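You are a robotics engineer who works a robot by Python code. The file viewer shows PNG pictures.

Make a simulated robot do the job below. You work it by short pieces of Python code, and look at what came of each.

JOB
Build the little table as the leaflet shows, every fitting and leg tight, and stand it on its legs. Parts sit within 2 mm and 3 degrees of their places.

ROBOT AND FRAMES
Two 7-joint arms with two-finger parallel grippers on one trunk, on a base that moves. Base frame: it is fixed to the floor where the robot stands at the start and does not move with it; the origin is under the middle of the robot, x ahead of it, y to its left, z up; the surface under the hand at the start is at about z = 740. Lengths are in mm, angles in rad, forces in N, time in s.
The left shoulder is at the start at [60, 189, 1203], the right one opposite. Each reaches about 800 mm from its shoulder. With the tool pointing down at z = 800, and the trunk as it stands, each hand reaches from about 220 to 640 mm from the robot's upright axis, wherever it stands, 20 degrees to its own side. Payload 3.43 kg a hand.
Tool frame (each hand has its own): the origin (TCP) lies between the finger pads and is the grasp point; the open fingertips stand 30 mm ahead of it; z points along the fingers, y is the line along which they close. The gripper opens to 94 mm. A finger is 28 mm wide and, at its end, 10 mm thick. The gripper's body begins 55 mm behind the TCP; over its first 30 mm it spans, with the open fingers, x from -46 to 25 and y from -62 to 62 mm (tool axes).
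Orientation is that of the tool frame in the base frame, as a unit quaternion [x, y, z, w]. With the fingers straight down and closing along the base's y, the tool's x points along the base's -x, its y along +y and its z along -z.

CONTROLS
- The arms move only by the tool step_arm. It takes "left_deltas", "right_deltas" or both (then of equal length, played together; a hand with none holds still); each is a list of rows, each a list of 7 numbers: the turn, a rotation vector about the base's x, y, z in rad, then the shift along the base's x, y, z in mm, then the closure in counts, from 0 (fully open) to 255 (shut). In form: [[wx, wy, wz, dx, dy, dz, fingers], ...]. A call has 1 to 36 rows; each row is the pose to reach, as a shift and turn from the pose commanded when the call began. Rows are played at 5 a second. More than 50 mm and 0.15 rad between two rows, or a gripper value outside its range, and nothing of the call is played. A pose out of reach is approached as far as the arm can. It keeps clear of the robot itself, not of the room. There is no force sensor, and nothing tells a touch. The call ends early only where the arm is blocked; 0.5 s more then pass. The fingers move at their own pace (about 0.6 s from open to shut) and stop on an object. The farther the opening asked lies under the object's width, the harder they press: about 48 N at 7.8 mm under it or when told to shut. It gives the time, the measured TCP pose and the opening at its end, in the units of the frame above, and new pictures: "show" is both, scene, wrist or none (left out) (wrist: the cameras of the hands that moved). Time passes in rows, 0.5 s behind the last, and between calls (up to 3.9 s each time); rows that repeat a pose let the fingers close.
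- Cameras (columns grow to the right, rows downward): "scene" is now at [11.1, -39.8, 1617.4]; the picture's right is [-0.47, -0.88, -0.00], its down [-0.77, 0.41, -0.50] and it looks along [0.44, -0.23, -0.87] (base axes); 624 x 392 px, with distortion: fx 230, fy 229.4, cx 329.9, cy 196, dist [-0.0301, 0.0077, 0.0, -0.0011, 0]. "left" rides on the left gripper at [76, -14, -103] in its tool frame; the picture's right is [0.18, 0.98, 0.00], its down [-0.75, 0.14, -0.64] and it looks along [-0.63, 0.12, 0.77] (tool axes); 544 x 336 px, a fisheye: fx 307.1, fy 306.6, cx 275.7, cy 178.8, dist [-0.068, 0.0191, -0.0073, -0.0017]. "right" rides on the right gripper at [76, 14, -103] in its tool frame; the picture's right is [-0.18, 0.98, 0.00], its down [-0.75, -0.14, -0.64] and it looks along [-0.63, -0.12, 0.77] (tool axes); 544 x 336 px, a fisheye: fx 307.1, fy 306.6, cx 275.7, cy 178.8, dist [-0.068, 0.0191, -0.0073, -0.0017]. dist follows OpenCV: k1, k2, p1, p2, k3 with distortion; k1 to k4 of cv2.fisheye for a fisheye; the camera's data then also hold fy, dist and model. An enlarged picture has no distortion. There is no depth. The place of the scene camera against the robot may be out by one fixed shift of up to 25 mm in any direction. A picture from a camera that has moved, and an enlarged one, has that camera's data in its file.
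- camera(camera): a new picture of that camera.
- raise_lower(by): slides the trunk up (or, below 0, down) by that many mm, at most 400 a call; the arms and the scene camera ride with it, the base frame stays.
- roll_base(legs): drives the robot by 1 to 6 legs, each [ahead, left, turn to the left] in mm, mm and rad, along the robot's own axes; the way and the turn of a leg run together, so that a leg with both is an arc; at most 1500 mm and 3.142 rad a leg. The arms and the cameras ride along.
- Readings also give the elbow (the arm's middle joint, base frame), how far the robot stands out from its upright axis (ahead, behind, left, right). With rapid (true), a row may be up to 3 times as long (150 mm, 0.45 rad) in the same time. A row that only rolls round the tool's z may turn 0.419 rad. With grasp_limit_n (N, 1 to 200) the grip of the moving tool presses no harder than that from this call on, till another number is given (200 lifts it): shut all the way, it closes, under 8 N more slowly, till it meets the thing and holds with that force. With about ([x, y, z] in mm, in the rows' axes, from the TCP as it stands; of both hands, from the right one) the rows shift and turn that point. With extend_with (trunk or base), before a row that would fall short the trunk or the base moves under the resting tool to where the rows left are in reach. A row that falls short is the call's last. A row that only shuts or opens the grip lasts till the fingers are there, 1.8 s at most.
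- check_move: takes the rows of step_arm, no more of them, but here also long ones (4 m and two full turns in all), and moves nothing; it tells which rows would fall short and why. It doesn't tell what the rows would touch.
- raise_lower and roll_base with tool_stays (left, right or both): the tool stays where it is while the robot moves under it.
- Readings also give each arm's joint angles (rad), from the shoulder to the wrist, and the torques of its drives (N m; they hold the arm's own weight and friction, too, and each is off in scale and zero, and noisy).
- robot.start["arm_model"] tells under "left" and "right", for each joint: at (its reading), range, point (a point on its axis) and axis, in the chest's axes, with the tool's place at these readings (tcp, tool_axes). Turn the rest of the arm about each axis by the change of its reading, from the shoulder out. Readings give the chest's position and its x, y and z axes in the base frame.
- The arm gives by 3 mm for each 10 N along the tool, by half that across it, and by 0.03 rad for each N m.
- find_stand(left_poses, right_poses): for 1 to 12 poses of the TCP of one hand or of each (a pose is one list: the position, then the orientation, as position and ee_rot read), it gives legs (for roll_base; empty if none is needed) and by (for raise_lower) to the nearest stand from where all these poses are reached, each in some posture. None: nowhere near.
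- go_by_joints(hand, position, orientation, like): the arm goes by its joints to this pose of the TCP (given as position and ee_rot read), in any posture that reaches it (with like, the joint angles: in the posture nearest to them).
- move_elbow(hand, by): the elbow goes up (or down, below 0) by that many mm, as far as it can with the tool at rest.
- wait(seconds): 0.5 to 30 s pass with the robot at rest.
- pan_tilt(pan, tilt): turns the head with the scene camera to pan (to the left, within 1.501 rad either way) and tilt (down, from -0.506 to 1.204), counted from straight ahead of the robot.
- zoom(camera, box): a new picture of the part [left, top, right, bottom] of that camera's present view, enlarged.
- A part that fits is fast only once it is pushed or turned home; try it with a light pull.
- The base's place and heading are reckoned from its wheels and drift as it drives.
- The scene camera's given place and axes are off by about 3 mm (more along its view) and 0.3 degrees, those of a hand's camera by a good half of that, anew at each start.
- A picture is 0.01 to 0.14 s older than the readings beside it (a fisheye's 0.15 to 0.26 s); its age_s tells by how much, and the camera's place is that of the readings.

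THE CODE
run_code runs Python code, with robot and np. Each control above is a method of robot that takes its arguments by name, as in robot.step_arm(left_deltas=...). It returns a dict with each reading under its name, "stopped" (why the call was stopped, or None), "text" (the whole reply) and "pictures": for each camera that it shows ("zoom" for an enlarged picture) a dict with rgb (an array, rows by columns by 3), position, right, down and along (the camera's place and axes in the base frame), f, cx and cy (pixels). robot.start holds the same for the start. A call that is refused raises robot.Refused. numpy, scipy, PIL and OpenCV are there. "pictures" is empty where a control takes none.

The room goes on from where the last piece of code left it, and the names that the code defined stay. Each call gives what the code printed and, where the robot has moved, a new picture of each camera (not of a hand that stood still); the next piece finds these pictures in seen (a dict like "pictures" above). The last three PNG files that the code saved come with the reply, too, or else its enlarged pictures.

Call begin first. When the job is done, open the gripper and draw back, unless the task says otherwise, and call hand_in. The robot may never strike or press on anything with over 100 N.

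Request:
begin()

```text
The code runs in /workdir/runs/start0.
clock: 0.0
left_position: [445.1, -5.0, 1043.3]
left_ee_rot: [0.0, 1.0, 0.0, 0.0]
left_grip_width: 94.0
left_joint angles: [-0.464, 0.651, 0.051, 1.719, 0.0, 0.723, 0.464]
left_joint torques: [-0.21, -10.95, -9.58, -3.12, 0.07, -0.41, -0.03]
left_elbow: [263.4, 90.8, 1429.4]
right_position: [68.7, -546.5, 1024.2]
right_ee_rot: [0.0, 1.0, 0.001, 0.0]
right_grip_width: 94.0
right_joint angles: [1.55, 0.314, 0.468, 1.81, 0.0, 0.552, -1.55]
right_joint torques: [0.42, -12.98, -6.83, -2.01, 0.02, -0.1, -0.08]
right_elbow: [66.9, -376.9, 1439.2]
trunk travel left (down, up): [-775.0, 215.0]
robot x, y, heading: [2.4, -0.7, -0.0]
stands out: [499.0, 255.0, 275.0, 609.0]
chest position: [1.1, -2.5, 1203.1]
chest axes: [[1.0, 0.0, -0.0007], [0.0, 1.0, 0.0016], [0.0007, -0.0016, 1.0]]
head pan, tilt: [-0.487, 1.045]
at 0 s; pictures: scene, right, left
```

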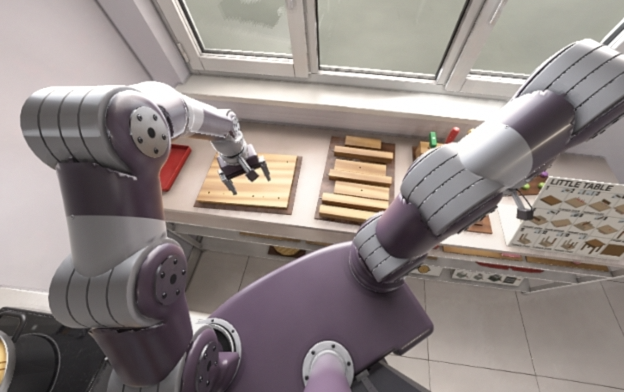

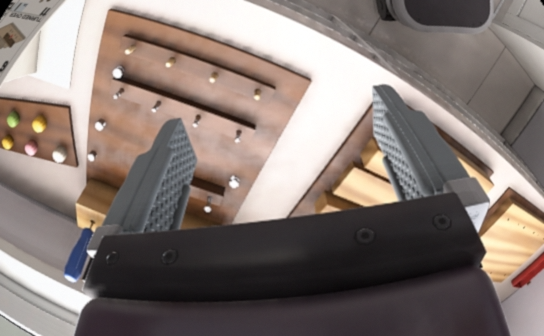

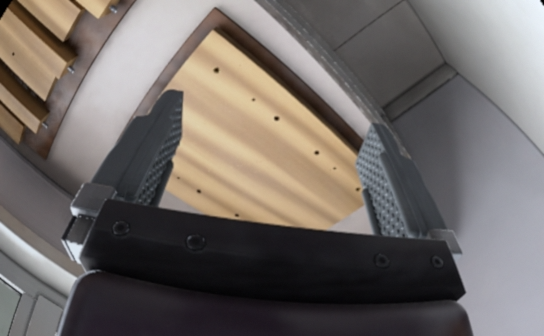

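```python
import json
print({k:(v if k not in('pictures','text') else None) for k,v in robot.start.items()})
print(robot.start.get('text'))
for k,p in robot.start['pictures'].items():
    print(k,{a:b for a,b in p.items() if a!='rgb'})
r=robot.zoom(camera='scene',box=[500,165,624,265])
print(r['text'])
print([x for x in dir(robot) if not x.startswith('_')])
```

```text
{'stopped': None, 'text': None, 'clock': 0.0, 'left_position': [445.1, -5.0, 1043.3], 'left_ee_rot': [0.0, 1.0, 0.0, 0.0], 'left_grip_width': 94.0, 'left_joint angles': [-0.464, 0.651, 0.051, 1.719, 0.0, 0.723, 0.464], 'left_joint torques': [-0.21, -10.95, -9.58, -3.12, 0.07, -0.41, -0.03], 'left_elbow': [263.4, 90.8, 1429.4], 'right_position': [68.7, -546.5, 1024.2], 'right_ee_rot': [0.0, 1.0, 0.001, 0.0], 'right_grip_width': 94.0, 'right_joint angles': [1.55, 0.314, 0.468, 1.81, 0.0, 0.552, -1.55], 'right_joint torques': [0.42, -12.98, -6.83, -2.01, 0.02, -0.1, -0.08], 'right_elbow': [66.9, -376.9, 1439.2], 'trunk travel left (down, up)': [-775.0, 215.0], 'robot x, y, heading': [2.4, -0.7, -0.0], 'stands out': [499.0, 255.0, 275.0, 609.0], 'chest position': [1.1, -2.5, 1203.1], 'chest axes': [[1.0, 0.0, -0.0007], [0.0, 1.0, 0.0016], [0.0007, -0.0016, 1.0]], 'head pan, tilt': [-0.487, 1.045], 'pictures': None, 'arm_model': {'left': {'at': [-0.46443, 0.65066, 0.04974, 1.71863, 0.00087, 0.72222, 0.46373], 'range': [[-2.25147, 2.25147], [-0.31416, 2.70526], [-0.45379, 1.65806], [0.03491, 2.56563], [-2.86234, 2.86234], [-2.00713, 0.95993], [-3.00197, 3.00197]], 'point': [[59.2, 190.6, -99.9], [59.2, 190.8, 0.1], [145.0, 147.9, 126.6], [260.2, 90.4, 225.8], [334.6, 53.0, 183.9], [443.5, -1.7, 46.1], [443.5, -1.9, -23.9]], 'axis': [[-0.0007, 0.0016, 1.0], [0.4479, 0.8941, -0.0011], [0.4479, 0.8941, -0.0011], [0.4479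, 0.8941, -0.0011], [-0.5917, 0.2974, 0.7493], [0.4474, 0.8943, -0.0017], [-0.0008, 0.0023, 1.0]], 'slides': [False, False, False, False, False, False, False], 'tcp': [443.6, -2.2, -158.9], 'tool_axes': [[-1.0, 0.0001, -0.0008], [0.0001, 1.0, -0.0023], [0.0008, -0.0023, -1.0]]}, 'right': {'at': [1.55003, 0.31364, 0.4674, 1.80938, -0.00017, 0.55065, -1.55003], 'range': [[-2.25147, 2.25147], [-0.31416, 2.70526], [-0.45379, 1.65806], [0.03491, 2.56563], [-2.86234, 2.86234], [-2.00713, 0.95993], [-3.00197, 3.00197]], 'point': [[59.2, -187.0, -99.3], [59.2, -186.9, 0.7], [60.1, -235.6, 151.8], [62.9, -371.8, 240.4], [64.5, -446.8, 184.9], [66.6, -543.3, 28.4], [66.6, -543.5, -41.6]], 'axis': [[0.0007, -0.0016, -1.0], [0.9998, 0.0208, 0.0007], [0.9998, 0.0208, 0.0007], [0.9998, 0.0208, 0.0007], [0.0115, -0.5249, -0.8511], [0.9998, 0.021, 0.0006], [0.0006, -0.0021, -1.0]], 'slides': [False, False, False, False, False, False, False], 'tcp': [66.7, -543.7, -176.6], 'tool_axes': [[-1.0, -0.0001, -0.0006], [-0.0001, 1.0, -0.0021], [0.0006, -0.0021, -1.0]]}}}
clock: 0.0
left_position: [445.1, -5.0, 1043.3]
left_ee_rot: [0.0, 1.0, 0.0, 0.0]
left_grip_width: 94.0
left_joint angles: [-0.464, 0.651, 0.051, 1.719, 0.0, 0.723, 0.464]
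left_joint torques: [-0.21, -10.95, -9.58, -3.12, 0.07, -0.41, -0.03]
left_elbow: [263.4, 90.8, 1429.4]
right_position: [68.7, -546.5, 1024.2]
right_ee_rot: [0.0, 1.0, 0.001, 0.0]
right_grip_width: 94.0
right_joint angles: [1.55, 0.314, 0.468, 1.81, 0.0, 0.552, -1.55]
right_joint torques: [0.42, -12.98, -6.83, -2.01, 0.02, -0.1, -0.08]
right_elbow: [66.9, -376.9, 1439.2]
trunk travel left (down, up): [-775.0, 215.0]
robot x, y, heading: [2.4, -0.7, -0.0]
stands out: [499.0, 255.0, 275.0, 609.0]
chest position: [1.1, -2.5, 1203.1]
chest axes: [[1.0, 0.0, -0.0007], [0.0, 1.0, 0.0016], [0.0007, -0.0016, 1.0]]
head pan, tilt: [-0.487, 1.045]
scene {'position': array([  11.1,  -39.8, 1617.4]), 'right': array([-0.4684, -0.8835, -0.0011]), 'down': array([-0.7651,  0.4062, -0.4997]), 'along': array([ 0.4419, -0.2332, -0.8662]), 'f': 230.0, 'cx': 329.9, 'cy': 196.0, 'fy': 229.4, 'dist': array([-0.0301,  0.0077,  0.    , -0.0011,  0.    ]), 'model': 'radial', 'age_s': 0.106}
right {'position': array([  -8. , -532.3, 1126.1]), 'right': array([0.1837, 0.983 , 0.0017]), 'down': array([ 0.7539, -0.142 ,  0.6415]), 'along': array([ 0.6309, -0.1165, -0.7671]), 'f': 307.1, 'cx': 275.7, 'cy': 178.8, 'fy': 306.6, 'dist': array([-0.068 ,  0.0191, -0.0073, -0.0017]), 'model': 'fisheye', 'age_s': 0.188}
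left {'position': array([ 368.2,  -18.8, 1144.9]), 'right': array([-1.838e-01,  9.829e-01, -4.000e-04]), 'down': array([0.7529, 0.141 , 0.6428]), 'along': array([ 0.6319,  0.1178, -0.7661]), 'f': 307.1, 'cx': 275.7, 'cy': 178.8, 'fy': 306.6, 'dist': array([-0.068 ,  0.0191, -0.0073, -0.0017]), 'model': 'fisheye', 'age_s': 0.231}
3.75 times; it has an f, cx and cy of its own
['Refused', 'start']
at 0 s; pictures: 002_zoom.png
```

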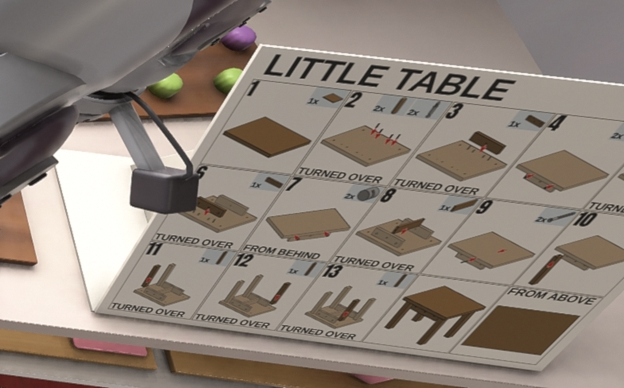

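```python
from PIL import Image
import cv2
from scipy.spatial.transform import Rotation as R
r=robot.pan_tilt(pan=-1.35,tilt=0.85)
print(r['pictures']['scene']['position'])
```

```text
[ -37.9  -95.2 1634.5]
at 2 s; pictures: scene
```

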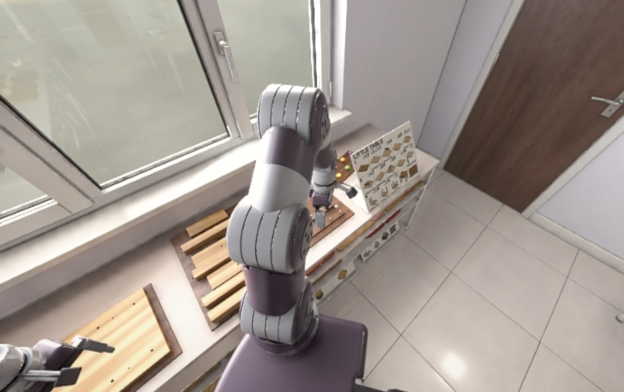

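```python
def zoom(cam,box,name=None,up=1):
    r=robot.zoom(camera=cam,box=list(box))
    p=r['pictures']['zoom']
    if name:
        im=Image.fromarray(p['rgb'])
        if up!=1: im=im.resize((int(im.width*up),int(im.height*up)),Image.LANCZOS)
        im.save(name)
    return p
p=zoom('scene',[330,115,440,220],'a.png',2)
print(p['rgb'].shape)
```

```text
(388, 624, 3)
at 2 s; pictures: a.png
```

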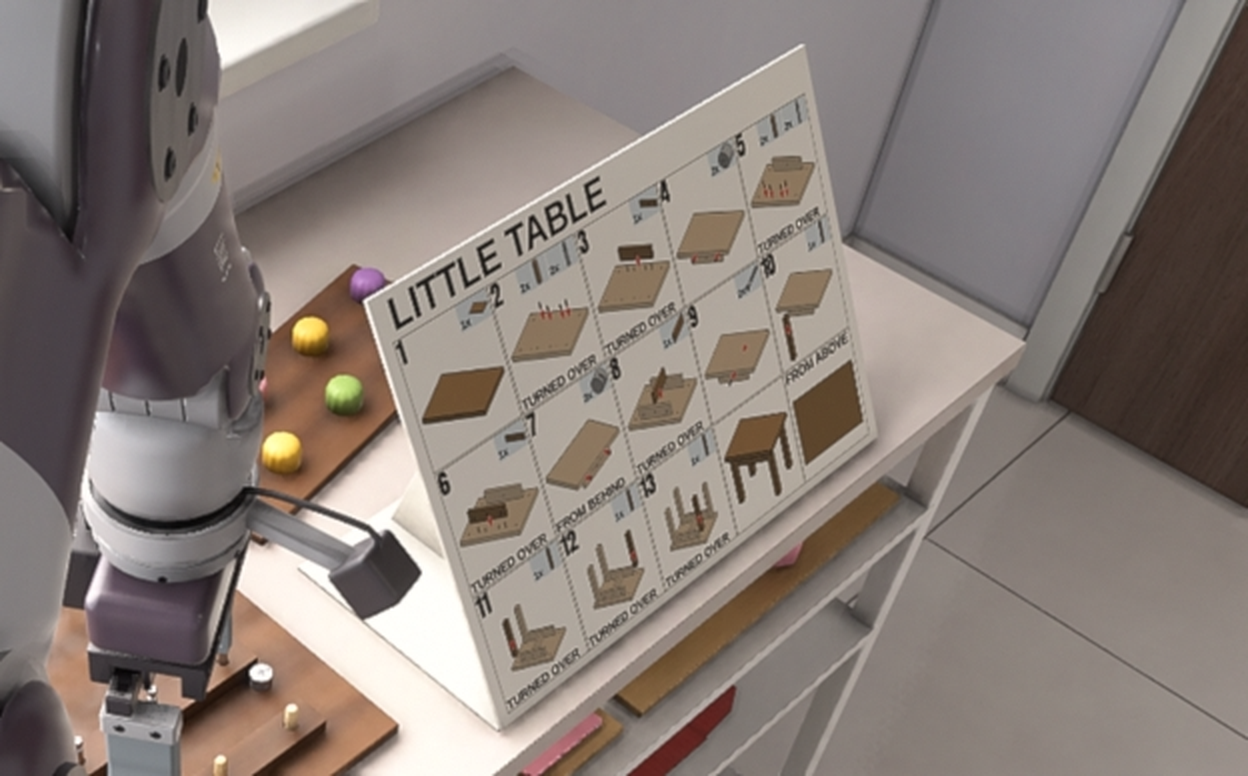

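```python
def ray(p,u,v):
    f=p['f']; fy=p.get('fy',f) or f
    K=np.array([[f,0,p['cx']],[0,fy,p['cy']],[0,0,1.]])
    pt=np.array([[[u,v]]],float)
    m=p.get('model')
    if m=='fisheye':
        x,y=cv2.fisheye.undistortPoints(pt,K,np.array(p['dist'],float))[0,0]
    elif m=='radial':
        x,y=cv2.undistortPoints(pt,K,np.array(p['dist'],float))[0,0]
    else:
        x=(u-p['cx'])/f; y=(v-p['cy'])/fy
    d=np.array(p['right'])*x+np.array(p['down'])*y+np.array(p['along'])
    return np.array(p['position'],float),d/np.linalg.norm(d)
def onz(p,u,v,z):
    o,d=ray(p,u,v); return o+d*(z-o[2])/d[2]
def proj(p,X):
    X=np.atleast_2d(np.array(X,float))-np.array(p['position'])
    c=np.stack([X@np.array(p['right']),X@np.array(p['down']),X@np.array(p['along'])],1)
    f=p['f']; fy=p.get('fy',f) or f
    K=np.array([[f,0,p['cx']],[0,fy,p['cy']],[0,0,1.]])
    m=p.get('model')
    if m=='fisheye':
        uv,_=cv2.fisheye.projectPoints(c.reshape(-1,1,3),np.zeros(3),np.zeros(3),K,np.array(p['dist'],float))
    elif m=='radial':
        uv,_=cv2.projectPoints(c.reshape(-1,1,3),np.zeros(3),np.zeros(3),K,np.array(p['dist'],float))
    else:
        uv=np.stack([c[:,0]/c[:,2]*f+p['cx'],c[:,1]/c[:,2]*fy+p['cy']],1)
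    return uv.reshape(-1,2)
np.set_printoptions(precision=2,suppress=True,linewidth=160)
s0=robot.start['pictures']['scene']
for uv in [(162,208),(300,225),(400,238),(520,250),(195,206),(291,214),(301,156),(213,154),(316,218),(332,136),(395,143),(190,122),(400,135)]:
    print(uv,onz(s0,*uv,740))
s1=seen['scene']
for uv in [(371,215),(439,162),(215,362),(372,124),(300,280)]:
    print(uv,onz(s1,*uv,740))
print({a:b for a,b in p.items() if a!='rgb'})
for i,b in enumerate([[345,140,400,175],[370,120,430,165],[355,165,425,215]]):
    zoom('scene',b,f'a{i}.png',2)
```

```text
(162, 208) [746.35 393.99 740.  ]
(300, 225) [ 394.46 -102.98  740.  ]
(400, 238) [ 155.51 -432.61  740.  ]
(520, 250) [-111.21 -823.56  740.  ]
(195, 206) [688.41 263.56 740.  ]
(291, 214) [458.   -90.02 740.  ]
(301, 156) [ 725.73 -257.24  740.  ]
(213, 154) [944.2 123.4 740. ]
(316, 218) [ 392.   -174.99  740.  ]
(332, 136) [ 772.58 -454.86  740.  ]
(395, 143) [ 579.51 -716.46  740.  ]
(190, 122) [1234.53  181.76  740.  ]
(400, 135) [ 613.05 -773.29  740.  ]
(371, 215) [ -85.38 -785.64  740.  ]
(439, 162) [ -443.85 -1271.99   740.  ]
(215, 362) [336.67 -88.82 740.  ]
(372, 124) [   -7.31 -1601.5    740.  ]
(300, 280) [ 152.49 -405.81  740.  ]
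{'position': array([ -37.9,  -95.2, 1634.5]), 'right': array([-0.98, -0.22,  0.  ]), 'down': array([-0.17,  0.73, -0.66]), 'along': array([ 0.15, -0.64, -0.75]), 'f': 840.2, 'cx': 108.2, 'cy': 299.7, 'age_s': 0.105}
at 2 s; pictures: a0.png, a1.png, a2.png
```

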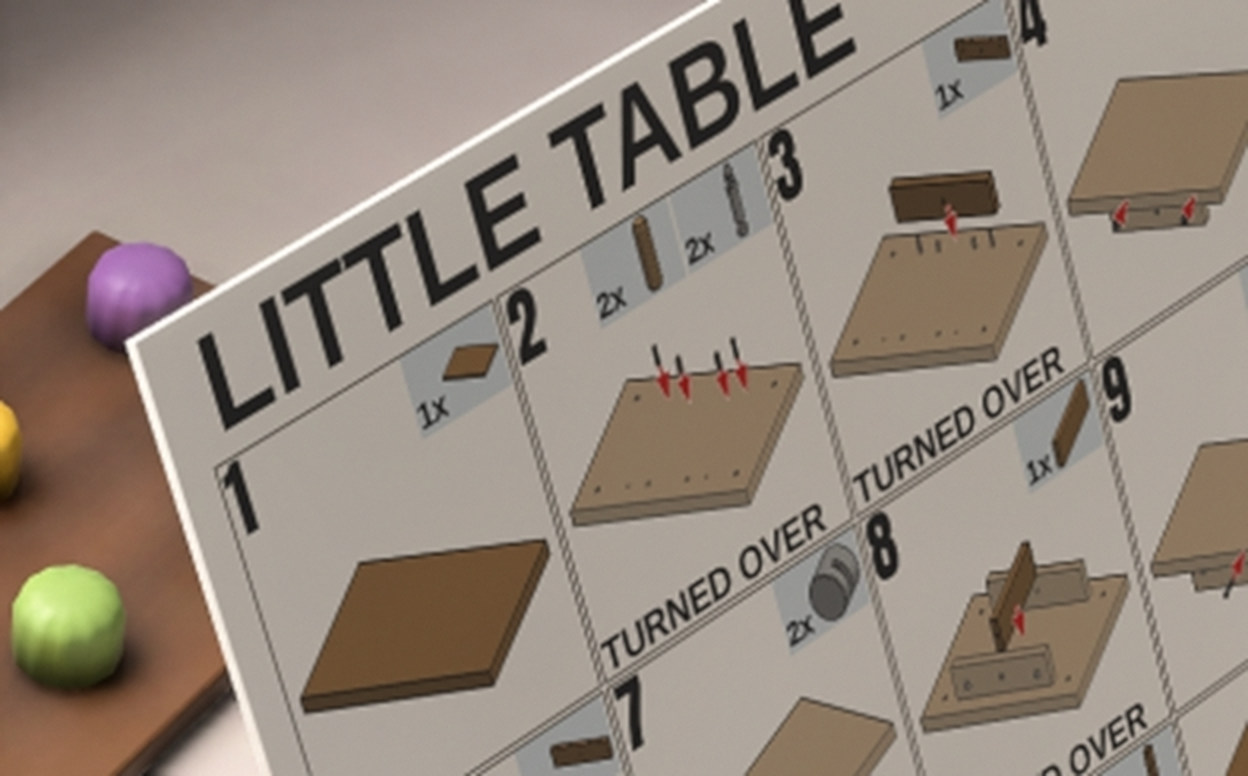

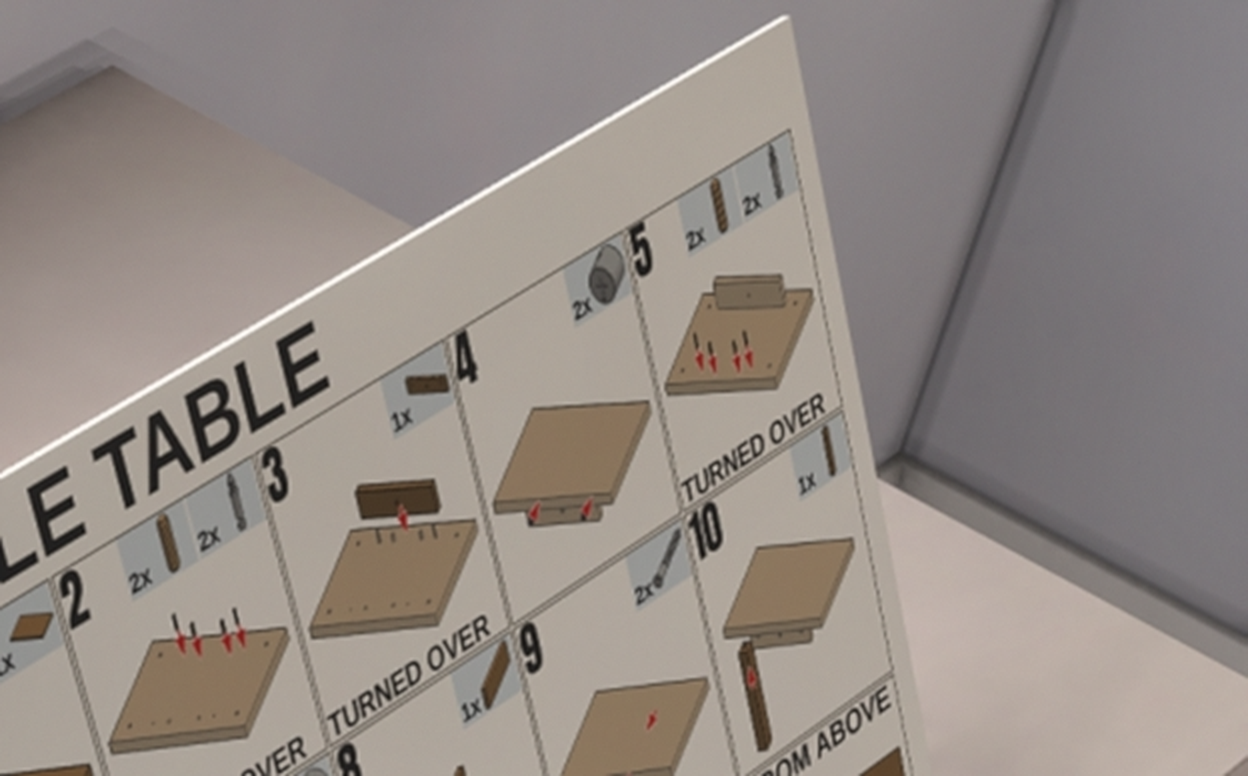

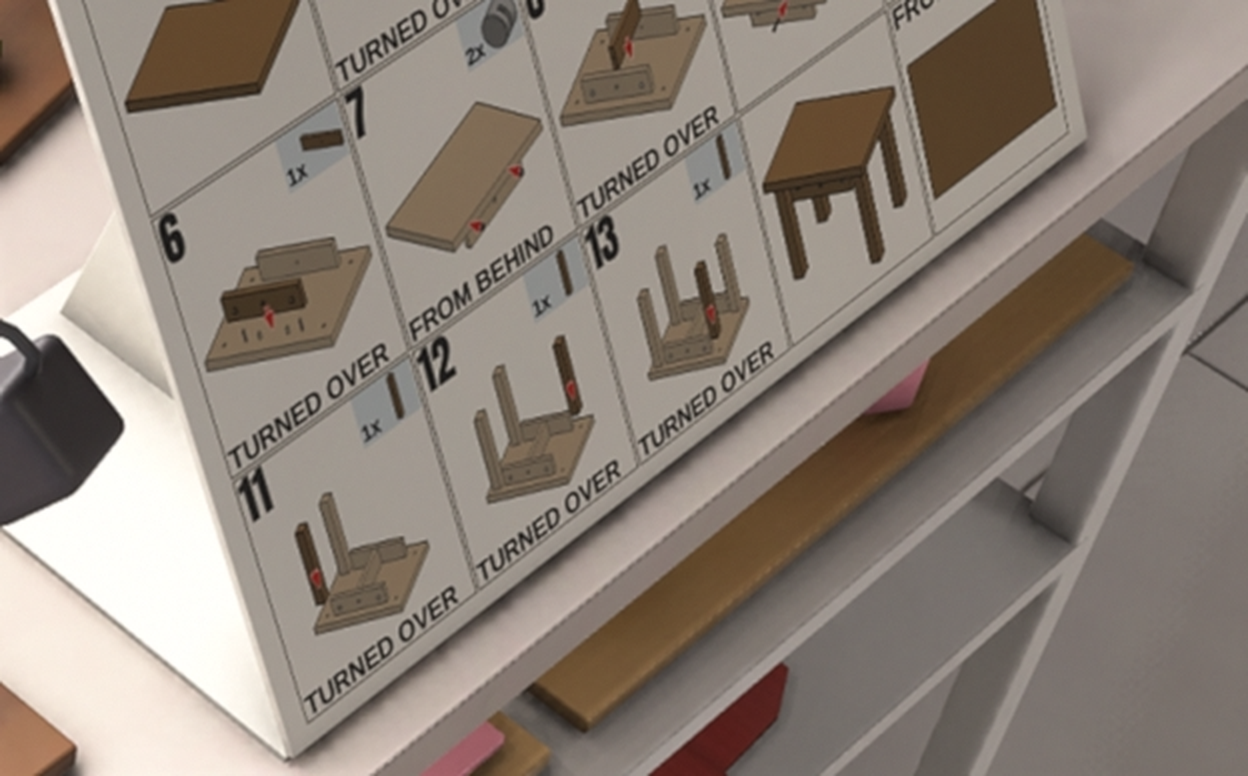

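```python
import time
zoom('right',[70,0,320,155],'a0.png',2)
zoom('right',[60,110,310,265],'a1.png',2)
zoom('scene',[160,190,350,340],'a2.png',2)
```

```text
at 2 s; pictures: a0.png, a1.png, a2.png
```

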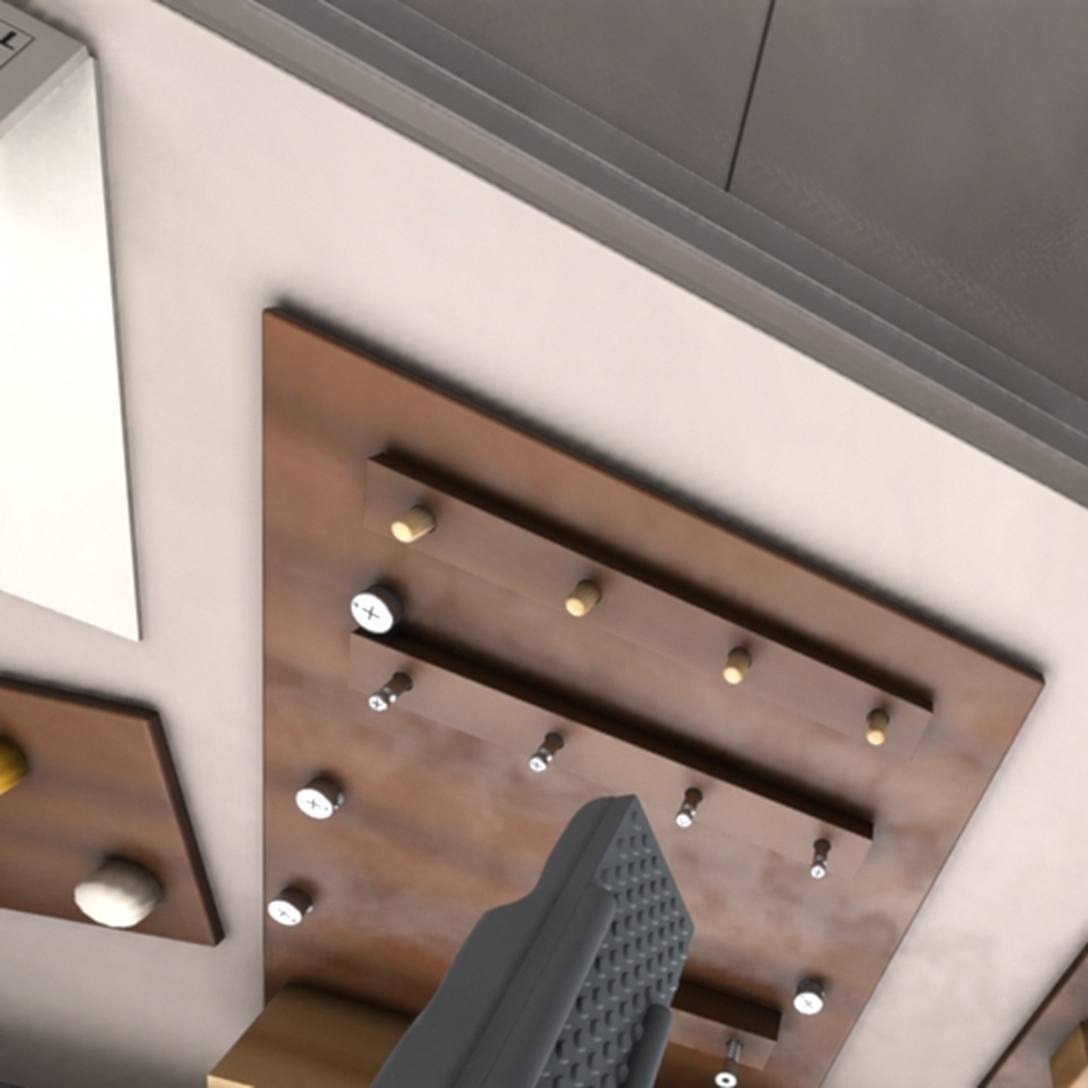

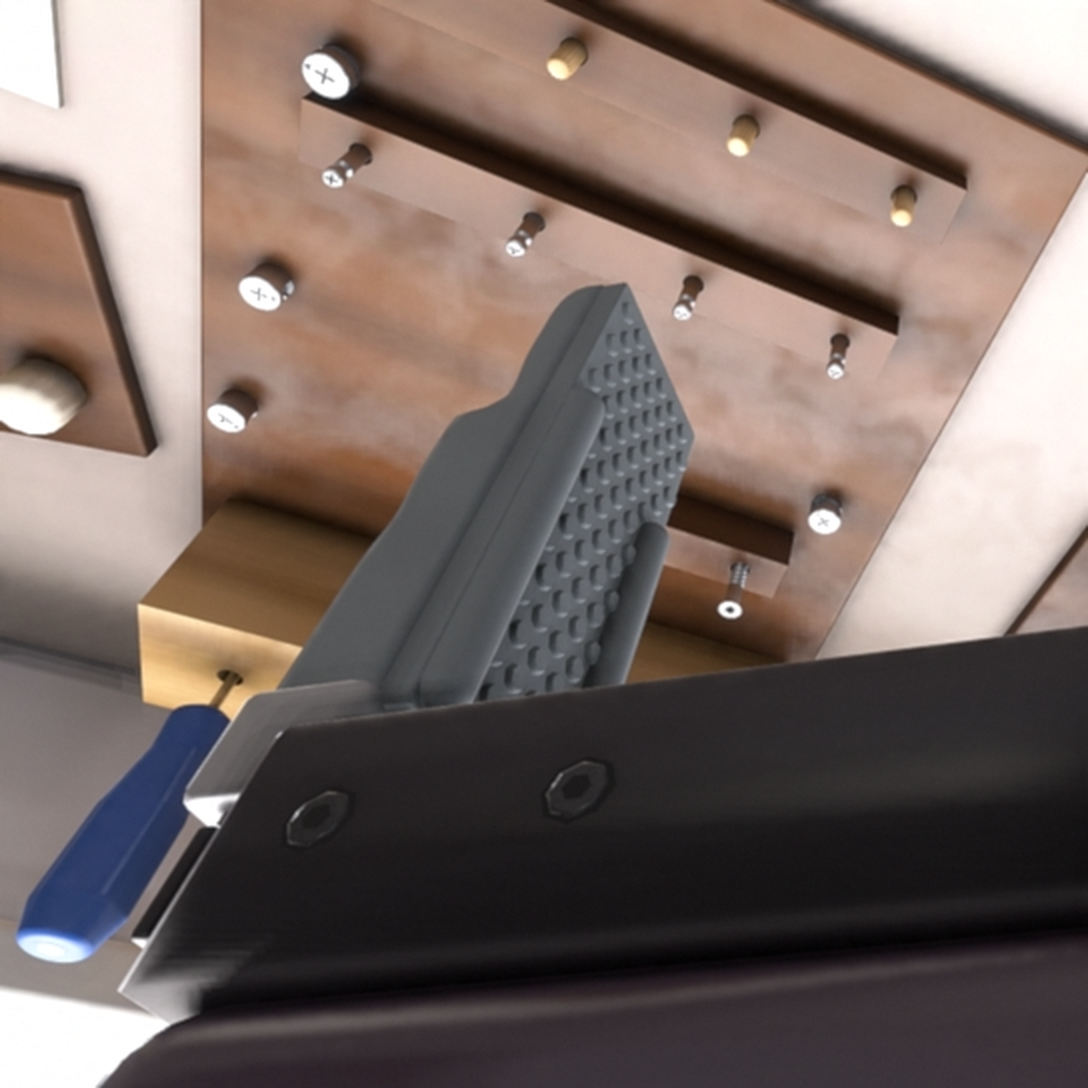

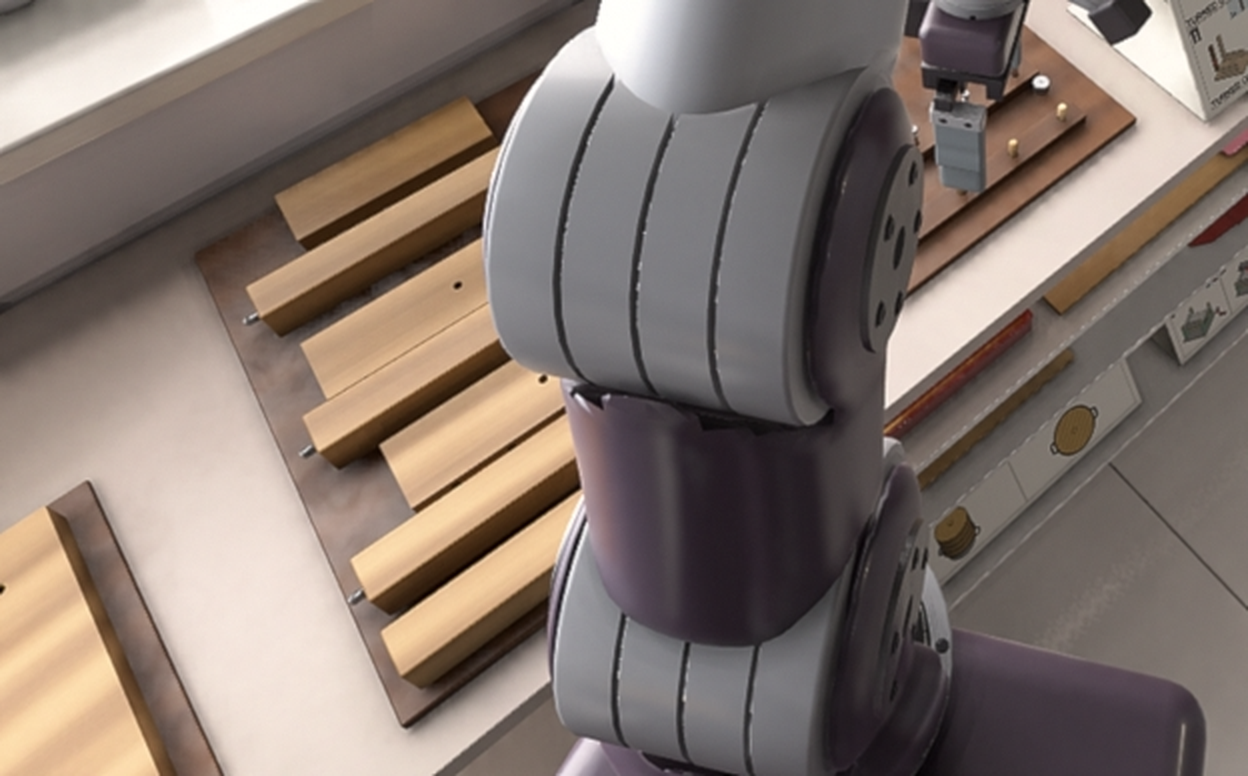

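```python
r=robot.pan_tilt(pan=1.45,tilt=1.0); sL=r['pictures']['scene']; Image.fromarray(sL['rgb']).resize((1248,784)).save('a0.png')
r=robot.pan_tilt(pan=-1.5,tilt=1.2); sR=r['pictures']['scene']; Image.fromarray(sR['rgb']).resize((1248,784)).save('a1.png')
r=robot.pan_tilt(pan=-0.3,tilt=0.8)
```

```text
at 9 s; pictures: scene, a0.png, a1.png
```

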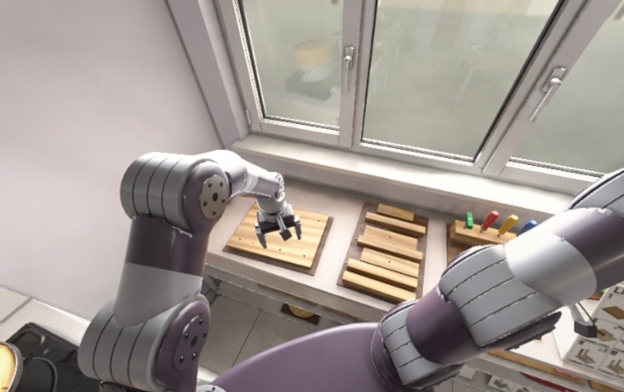

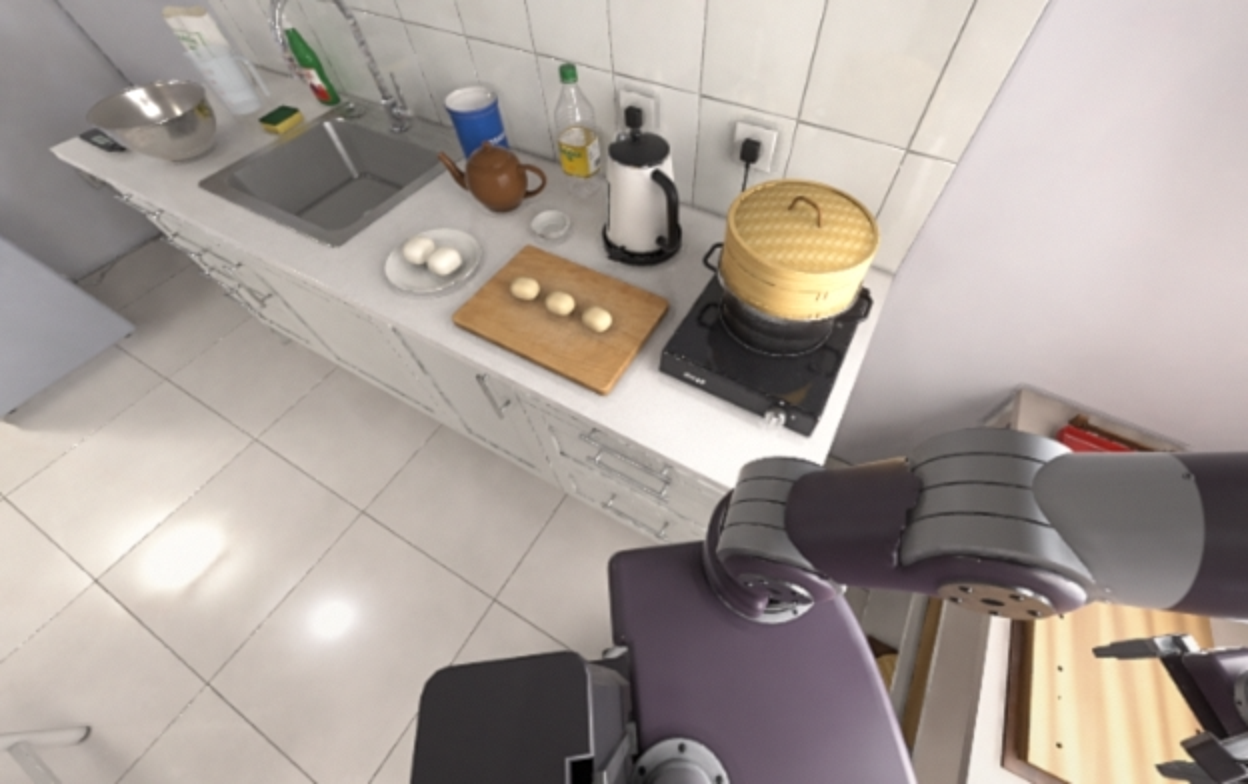

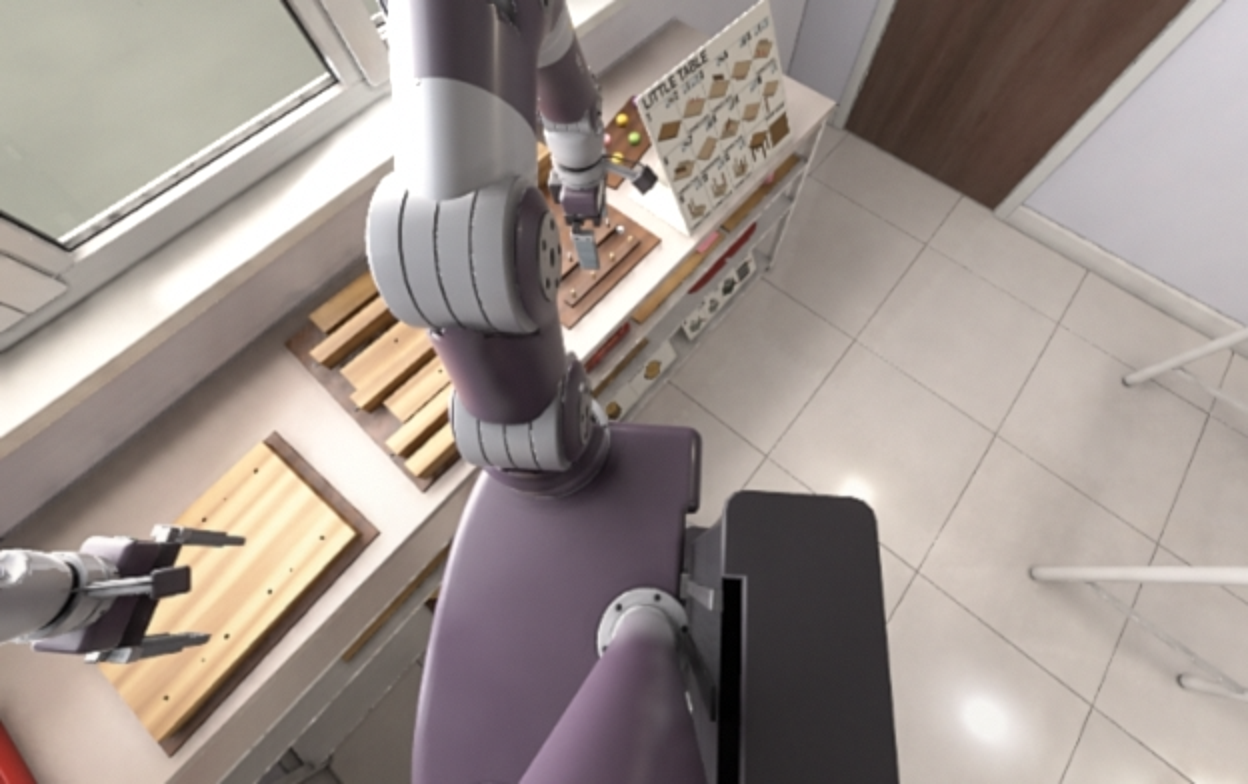

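```python
TH=-0.613
def toW(P,th=None):
    th=TH if th is None else th
    return R.from_euler('z',-th).apply(P)
for z in (740,850,900):
  print(z,[toW(onz(sL,u/2,v/2,z)) for u,v in [(725,490),(55,155),(890,275),(820,462)]])
print('floor',[toW(onz(sL,u/2,v/2,0)) for u,v in [(565,495),(440,422),(85,735)]])
print('rack',[toW(onz(sR,u/2,v/2,0)) for u,v in [(1130,380),(1035,573),(1182,682),(770,270),(1000,210)]])
print('edge',[toW(onz(sR,u/2,v/2,740)) for u,v in [(175,780),(470,470),(700,250),(835,103)]])
print('edge',[toW(onz(sL,u/2,v/2,740)) for u,v in [(1020,390),(990,620),(970,780)]])
print('top',[toW(onz(sR,u/2,v/2,765)) for u,v in [(163,738),(357,530),(263,442)]])
```

```text
740 [array([-128.54,  392.72,  740.  ]), array([-2729.17,   411.76,   740.  ]), array([  24. , 1177.1,  740. ]), array([ 21.96, 541.93, 740.  ])]
850 [array([-123.22,  348.37,  850.  ]), array([-2399.29,   365.04,   850.  ]), array([  10.28, 1034.86,  850.  ]), array([  8.49, 478.96, 850.  ])]
900 [array([-120.8 ,  328.21,  900.  ]), array([-2249.35,   343.8 ,   900.  ]), array([  4.05, 970.2 , 900.  ]), array([  2.37, 450.33, 900.  ])]
floor [array([-674.39,  396.4 ,    0.  ]), array([-1296.33,   411.21,     0.  ]), array([-1482.31,  -861.61,     0.  ])]
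rack [array([ -997.04, -1765.26,     0.  ]), array([-984.15, -856.84,    0.  ]), array([-1473.31,  -845.8 ,     0.  ]), array([  377.42, -1285.71,     0.  ]), array([ -245.27, -2229.94,     0.  ])]
edge [array([377.12, 631.09, 740.  ]), array([384.27,   6.34, 740.  ]), array([ 356.9 , -676.27,  740.  ]), array([  372.19, -1303.45,   740.  ])]
edge [array([382.  , 938.05, 740.  ]), array([381.36, 390.76, 740.  ]), array([384.51, 145.37, 740.  ])]
top [array([429.44, 594.45, 765.  ]), array([448.74, 205.86, 765.  ]), array([721.05, 221.2 , 765.  ])]
at 9 s; pictures: none, as the robot has not moved
```

```python
RW=R.from_euler('z',TH)   # W -> base
S={'last':robot.start}
def upd(r):
    if 'left_position' in r: S['last']=r
    return r
def W(P): return RW.inv().apply(np.array(P,float))
def B(P): return RW.apply(np.array(P,float))
def pose(h):
    r=S['last']; return W(r[h+'_position']), RW.inv()*R.from_quat(r[h+'_ee_rot'])
def basepose():
    x,y,t=S['last']['robot x, y, heading']; w=W([x,y,0]); return np.array([w[0],w[1],t-TH])
def camW(p):
    q=dict(p)
    for k in ('position','right','down','along'): q[k]=W(p[k])
    return q
DOWN=R.from_quat([0,1,0,0])
def down(yaw=0.): return R.from_euler('z',yaw)*DOWN
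def st(h=None):
    r=S['last']
    for hh in ([h] if h else ['left','right']):
        p,q=pose(hh); m=q.as_matrix()
        print(hh,'p',p.round(1),'x',m[:,0].round(3).tolist(),'z',m[:,2].round(3).tolist(),'grip',r[hh+'_grip_width'],'j',r[hh+'_joint angles'])
    if not h: print('base',basepose().round(3).tolist(),'chest z',r['chest position'][2],'out',r['stands out'],'t',r['clock'],'stopped',r['stopped'])
def drive(x,y,hd=0.,**kw):
    b=basepose(); d=R.from_euler('z',-b[2]).apply([x-b[0],y-b[1],0])
    legs=[]
    if np.hypot(d[0],d[1])>1: legs.append([float(d[0]),float(d[1]),0.])
    if abs(hd-b[2])>0.003: legs.append([0.,0.,float(hd-b[2])])
    r=upd(robot.roll_base(legs=legs,**kw))
    if r['stopped']: print('STOPPED',r['stopped'])
    return r
upd(r)
r=drive(-60,-150,0.)
print(r['text'])
st()
r=upd(robot.pan_tilt(pan=0,tilt=1.0))
```

```text
clock: 12.4
left_position: [227.4, -343.0, 1042.6]
left_ee_rot: [0.295, 0.956, 0.001, -0.001]
left_grip_width: 94.0
left_joint angles: [-0.464, 0.653, 0.049, 1.717, 0.0, 0.724, 0.464]
left_joint torques: [-0.71, -11.06, -9.48, -3.21, 0.09, -0.42, -0.06]
left_elbow: [127.8, -161.1, 1427.9]
right_position: [-388.9, -577.4, 1023.5]
right_ee_rot: [0.295, 0.956, 0.002, 0.0]
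right_grip_width: 94.0
right_joint angles: [1.55, 0.314, 0.468, 1.808, 0.0, 0.552, -1.55]
right_joint torques: [0.23, -12.43, -6.86, -2.14, -0.04, -0.05, -0.03]
right_elbow: [-294.9, -432.3, 1439.9]
trunk travel left (down, up): [-775.0, 215.0]
robot x, y, heading: [-141.2, -83.2, -0.601]
stands out: [499.0, 259.0, 275.0, 609.0]
chest position: [-138.6, -90.0, 1203.0]
chest axes: [[0.8263, -0.5632, -0.0009], [0.5632, 0.8263, 0.0015], [-0.0001, -0.0017, 1.0]]
head pan, tilt: [-0.3, 0.801]
left p [ 383.3 -149.7 1042.6] x [-1.0, -0.014, 0.002] z [-0.003, 0.001, -1.0] grip 94.0 j [-0.464, 0.653, 0.049, 1.717, 0.0, 0.724, 0.464]
right p [  14.1 -696.  1023.5] x [-1.0, -0.014, 0.001] z [-0.001, 0.004, -1.0] grip 94.0 j [1.55, 0.314, 0.468, 1.808, 0.0, 0.552, -1.55]
base [-67.624, -149.287, 0.012] chest z 1203.0 out [499.0, 259.0, 275.0, 609.0] t 12.4 stopped None
at 14 s; pictures: scene, right, left
```

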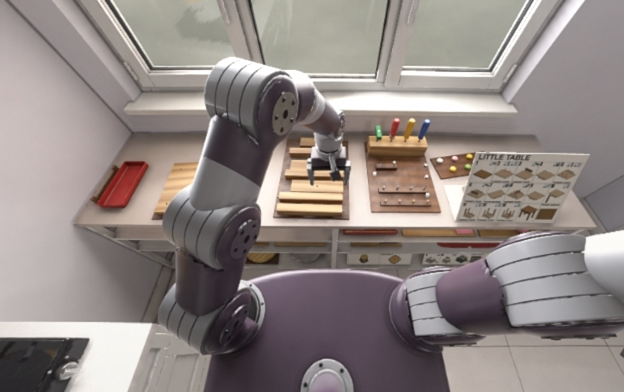

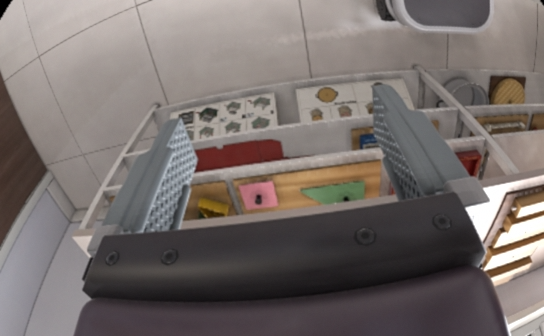

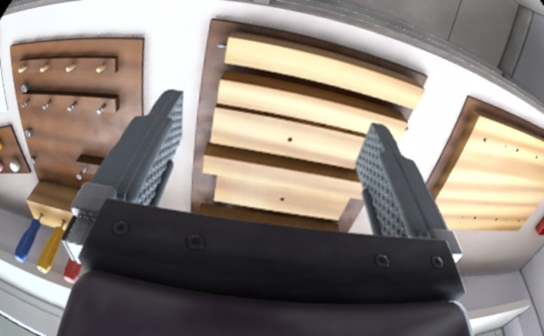

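```python
CMD={}   # commanded pose (W) per hand
GR={'left':0,'right':0}
def sync(h=None):
    for hh in ([h] if h else ['left','right']): CMD[hh]=pose(hh)
sync()
def interp(p0,q0,p1,q1,step=40,ang=0.13,rollstep=None):
    rv=(q1*q0.inv()).as_rotvec()
    n=max(1,int(np.ceil(np.linalg.norm(p1-p0)/step-1e-9)),int(np.ceil(np.linalg.norm(rv)/ang-1e-9)))
    return [(p0+(p1-p0)*t, R.from_rotvec(rv*t)*q0) for t in np.arange(1,n+1)/n]
def mkrows(h,path,grips,ref=None):
    p0,q0=ref or CMD[h]
    return [[*map(float,B((q*q0.inv()).as_rotvec())),*map(float,B(p-p0)),float(g)] for (p,q),g in zip(path,grips)]
def play(h,path,g=None,show='none',**kw):
    if g is None: g=GR[h]
    gs=[g]*len(path) if np.isscalar(g) else list(g)
    r=None
    for i in range(0,len(path),36):
        seg=path[i:i+36]
        k=dict(kw)
        if show!='none' and i+36>=len(path): k['show']=show
        r=upd(robot.step_arm(**{h+'_deltas':mkrows(h,seg,gs[i:i+36])},**k))
        GR[h]=gs[i:i+36][-1]
        if r['stopped']:
            print('STOPPED',r['stopped']); sync(h); return r
        CMD[h]=seg[-1]
    return r
def move(h,p=None,q=None,g=None,step=40,ang=0.13,d=None,hold=0,**kw):
    p0,q0=CMD[h]
    p=p0.copy() if p is None else np.array(p,float)
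    if d is not None: p=p+np.array(d,float)
    q=q0 if q is None else q
    path=interp(p0,q0,p,q,step,ang); path+=[path[-1]]*hold
    return play(h,path,g,**kw)
def check(h,poses):
    path=[(np.array(p,float),q) for p,q in poses]
    r=robot.check_move(**{h+'_deltas':mkrows(h,path,[GR[h]]*len(path))})
    return r['text']
CAM0={'left':(np.array([76,-14,-103.]),np.array([[0.18,0.98,0],[-0.75,0.14,-0.64],[-0.63,0.12,0.77]])),
      'right':(np.array([76,14,-103.]),np.array([[-0.18,0.98,0],[-0.75,-0.14,-0.64],[-0.63,-0.12,0.77]]))}
q=R.from_euler('y',-0.35)*down(-0.35)
print(check('right',[([150,-720,1050],q)]))
r=move('right',[150,-720,1050],q)
print(r['text']); st()
```

```text
every row is in reach
clock: 15.5
left_position: [227.6, -343.0, 1042.6]
left_ee_rot: [0.294, 0.956, 0.001, -0.001]
left_grip_width: 94.0
left_joint angles: [-0.464, 0.653, 0.049, 1.716, 0.0, 0.724, 0.464]
left_joint torques: [-0.67, -10.91, -9.6, -3.41, 0.03, -0.42, -0.04]
left_elbow: [127.9, -158.4, 1428.2]
right_position: [-292.1, -673.4, 1049.5]
right_ee_rot: [0.455, 0.873, -0.025, 0.171]
right_grip_width: 94.0
right_joint angles: [1.384, 0.36, 0.436, 1.691, 0.574, 0.66, -1.48]
right_joint torques: [0.63, -13.71, -7.26, -2.3, 0.22, 0.11, -0.09]
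right_elbow: [-269.3, -455.6, 1435.7]
right joints allow a turn about the tool's z of: [4.538, -1.571]
trunk travel left (down, up): [-775.0, 215.0]
robot x, y, heading: [-141.1, -83.2, -0.599]
stands out: [499.0, 259.0, 275.0, 634.0]
chest position: [-138.6, -90.2, 1203.0]
chest axes: [[0.8267, -0.5626, -0.0009], [0.5626, 0.8267, 0.0016], [-0.0001, -0.0018, 1.0]]
head pan, tilt: [-0.002, 0.998]
left p [ 383.5 -149.6 1042.6] x [-1.0, -0.016, 0.002] z [-0.003, 0.001, -1.0] grip 94.0 j [-0.464, 0.653, 0.049, 1.716, 0.0, 0.724, 0.464]
right p [ 148.5 -718.8 1049.5] x [-0.884, 0.34, -0.322] z [0.341, -0.004, -0.94] grip 94.0 j [1.384, 0.36, 0.436, 1.691, 0.574, 0.66, -1.48]
base [-67.542, -149.23, 0.014] chest z 1203.0 out [499.0, 259.0, 275.0, 634.0] t 15.5 stopped None
at 16 s; pictures: scene, right
```

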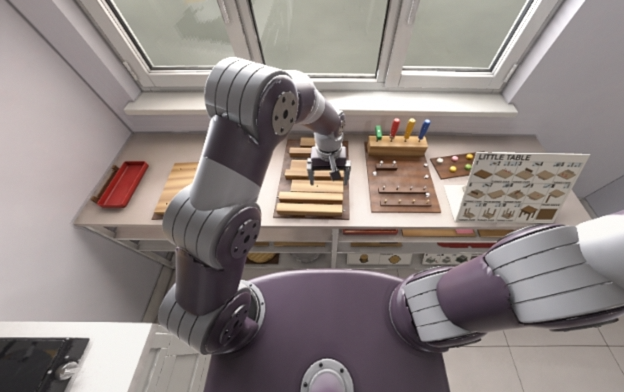

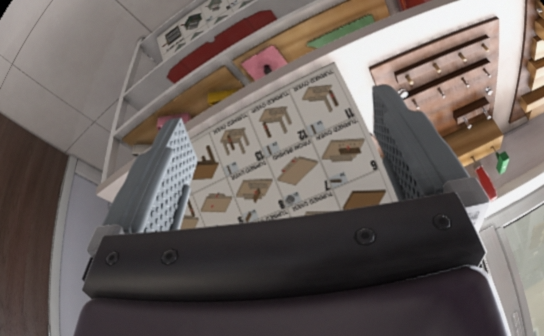

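```python
def lookq(zdir,xhint=(0,0,-1)):
    z=np.array(zdir,float); z/=np.linalg.norm(z); x=np.array(xhint,float); x=x-z*(x@z); x/=np.linalg.norm(x)
    return R.from_matrix(np.stack([x,np.cross(z,x),z],1))
q=lookq([0.75,-0.5,-0.5])
print(check('right',[([170,-800,1020],q)]))
r=move('right',[170,-800,1020],q)
st('right')
```

```text
every row is in reach
right p [ 168.7 -800.2 1019.9] x [-0.403, 0.272, -0.874] z [0.725, -0.488, -0.486] grip 94.0 j [1.536, 0.319, 1.047, 1.33, 1.934, 0.846, -2.665]
at 17 s; pictures: scene, right
```

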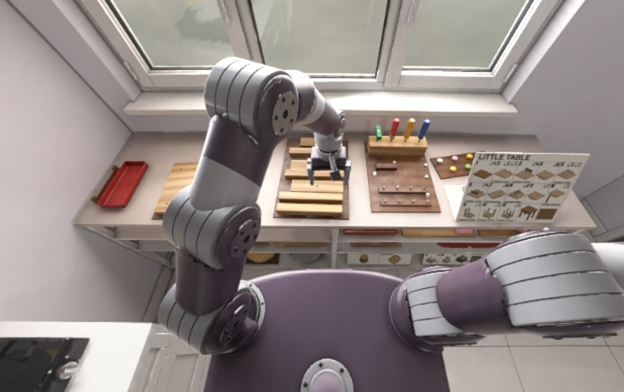

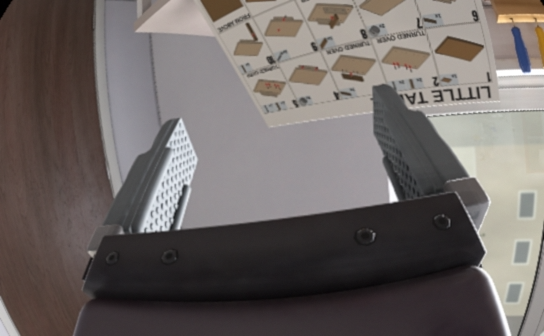

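```python
q=lookq([0.7,-0.35,-0.72])
r=move('right',[170,-830,990],q)
st('right')
def zsave(cam,box,name,up=2,rot=True):
    p=camW(zoom(cam,box)); im=Image.fromarray(p['rgb'])
    im=im.resize((int(im.width*up),int(im.height*up)),Image.LANCZOS)
    if rot: im=im.rotate(180)
    im.save(name); return p
pl=zsave('right',[170,0,470,200],'a0.png')
```

```text
right p [ 169.2 -829.6  990.6] x [-0.604, 0.306, -0.736] z [0.658, -0.331, -0.677] grip 94.0 j [1.508, 0.559, 0.78, 1.229, 1.496, 0.682, -2.314]
at 19 s; pictures: scene, right, a0.png
```

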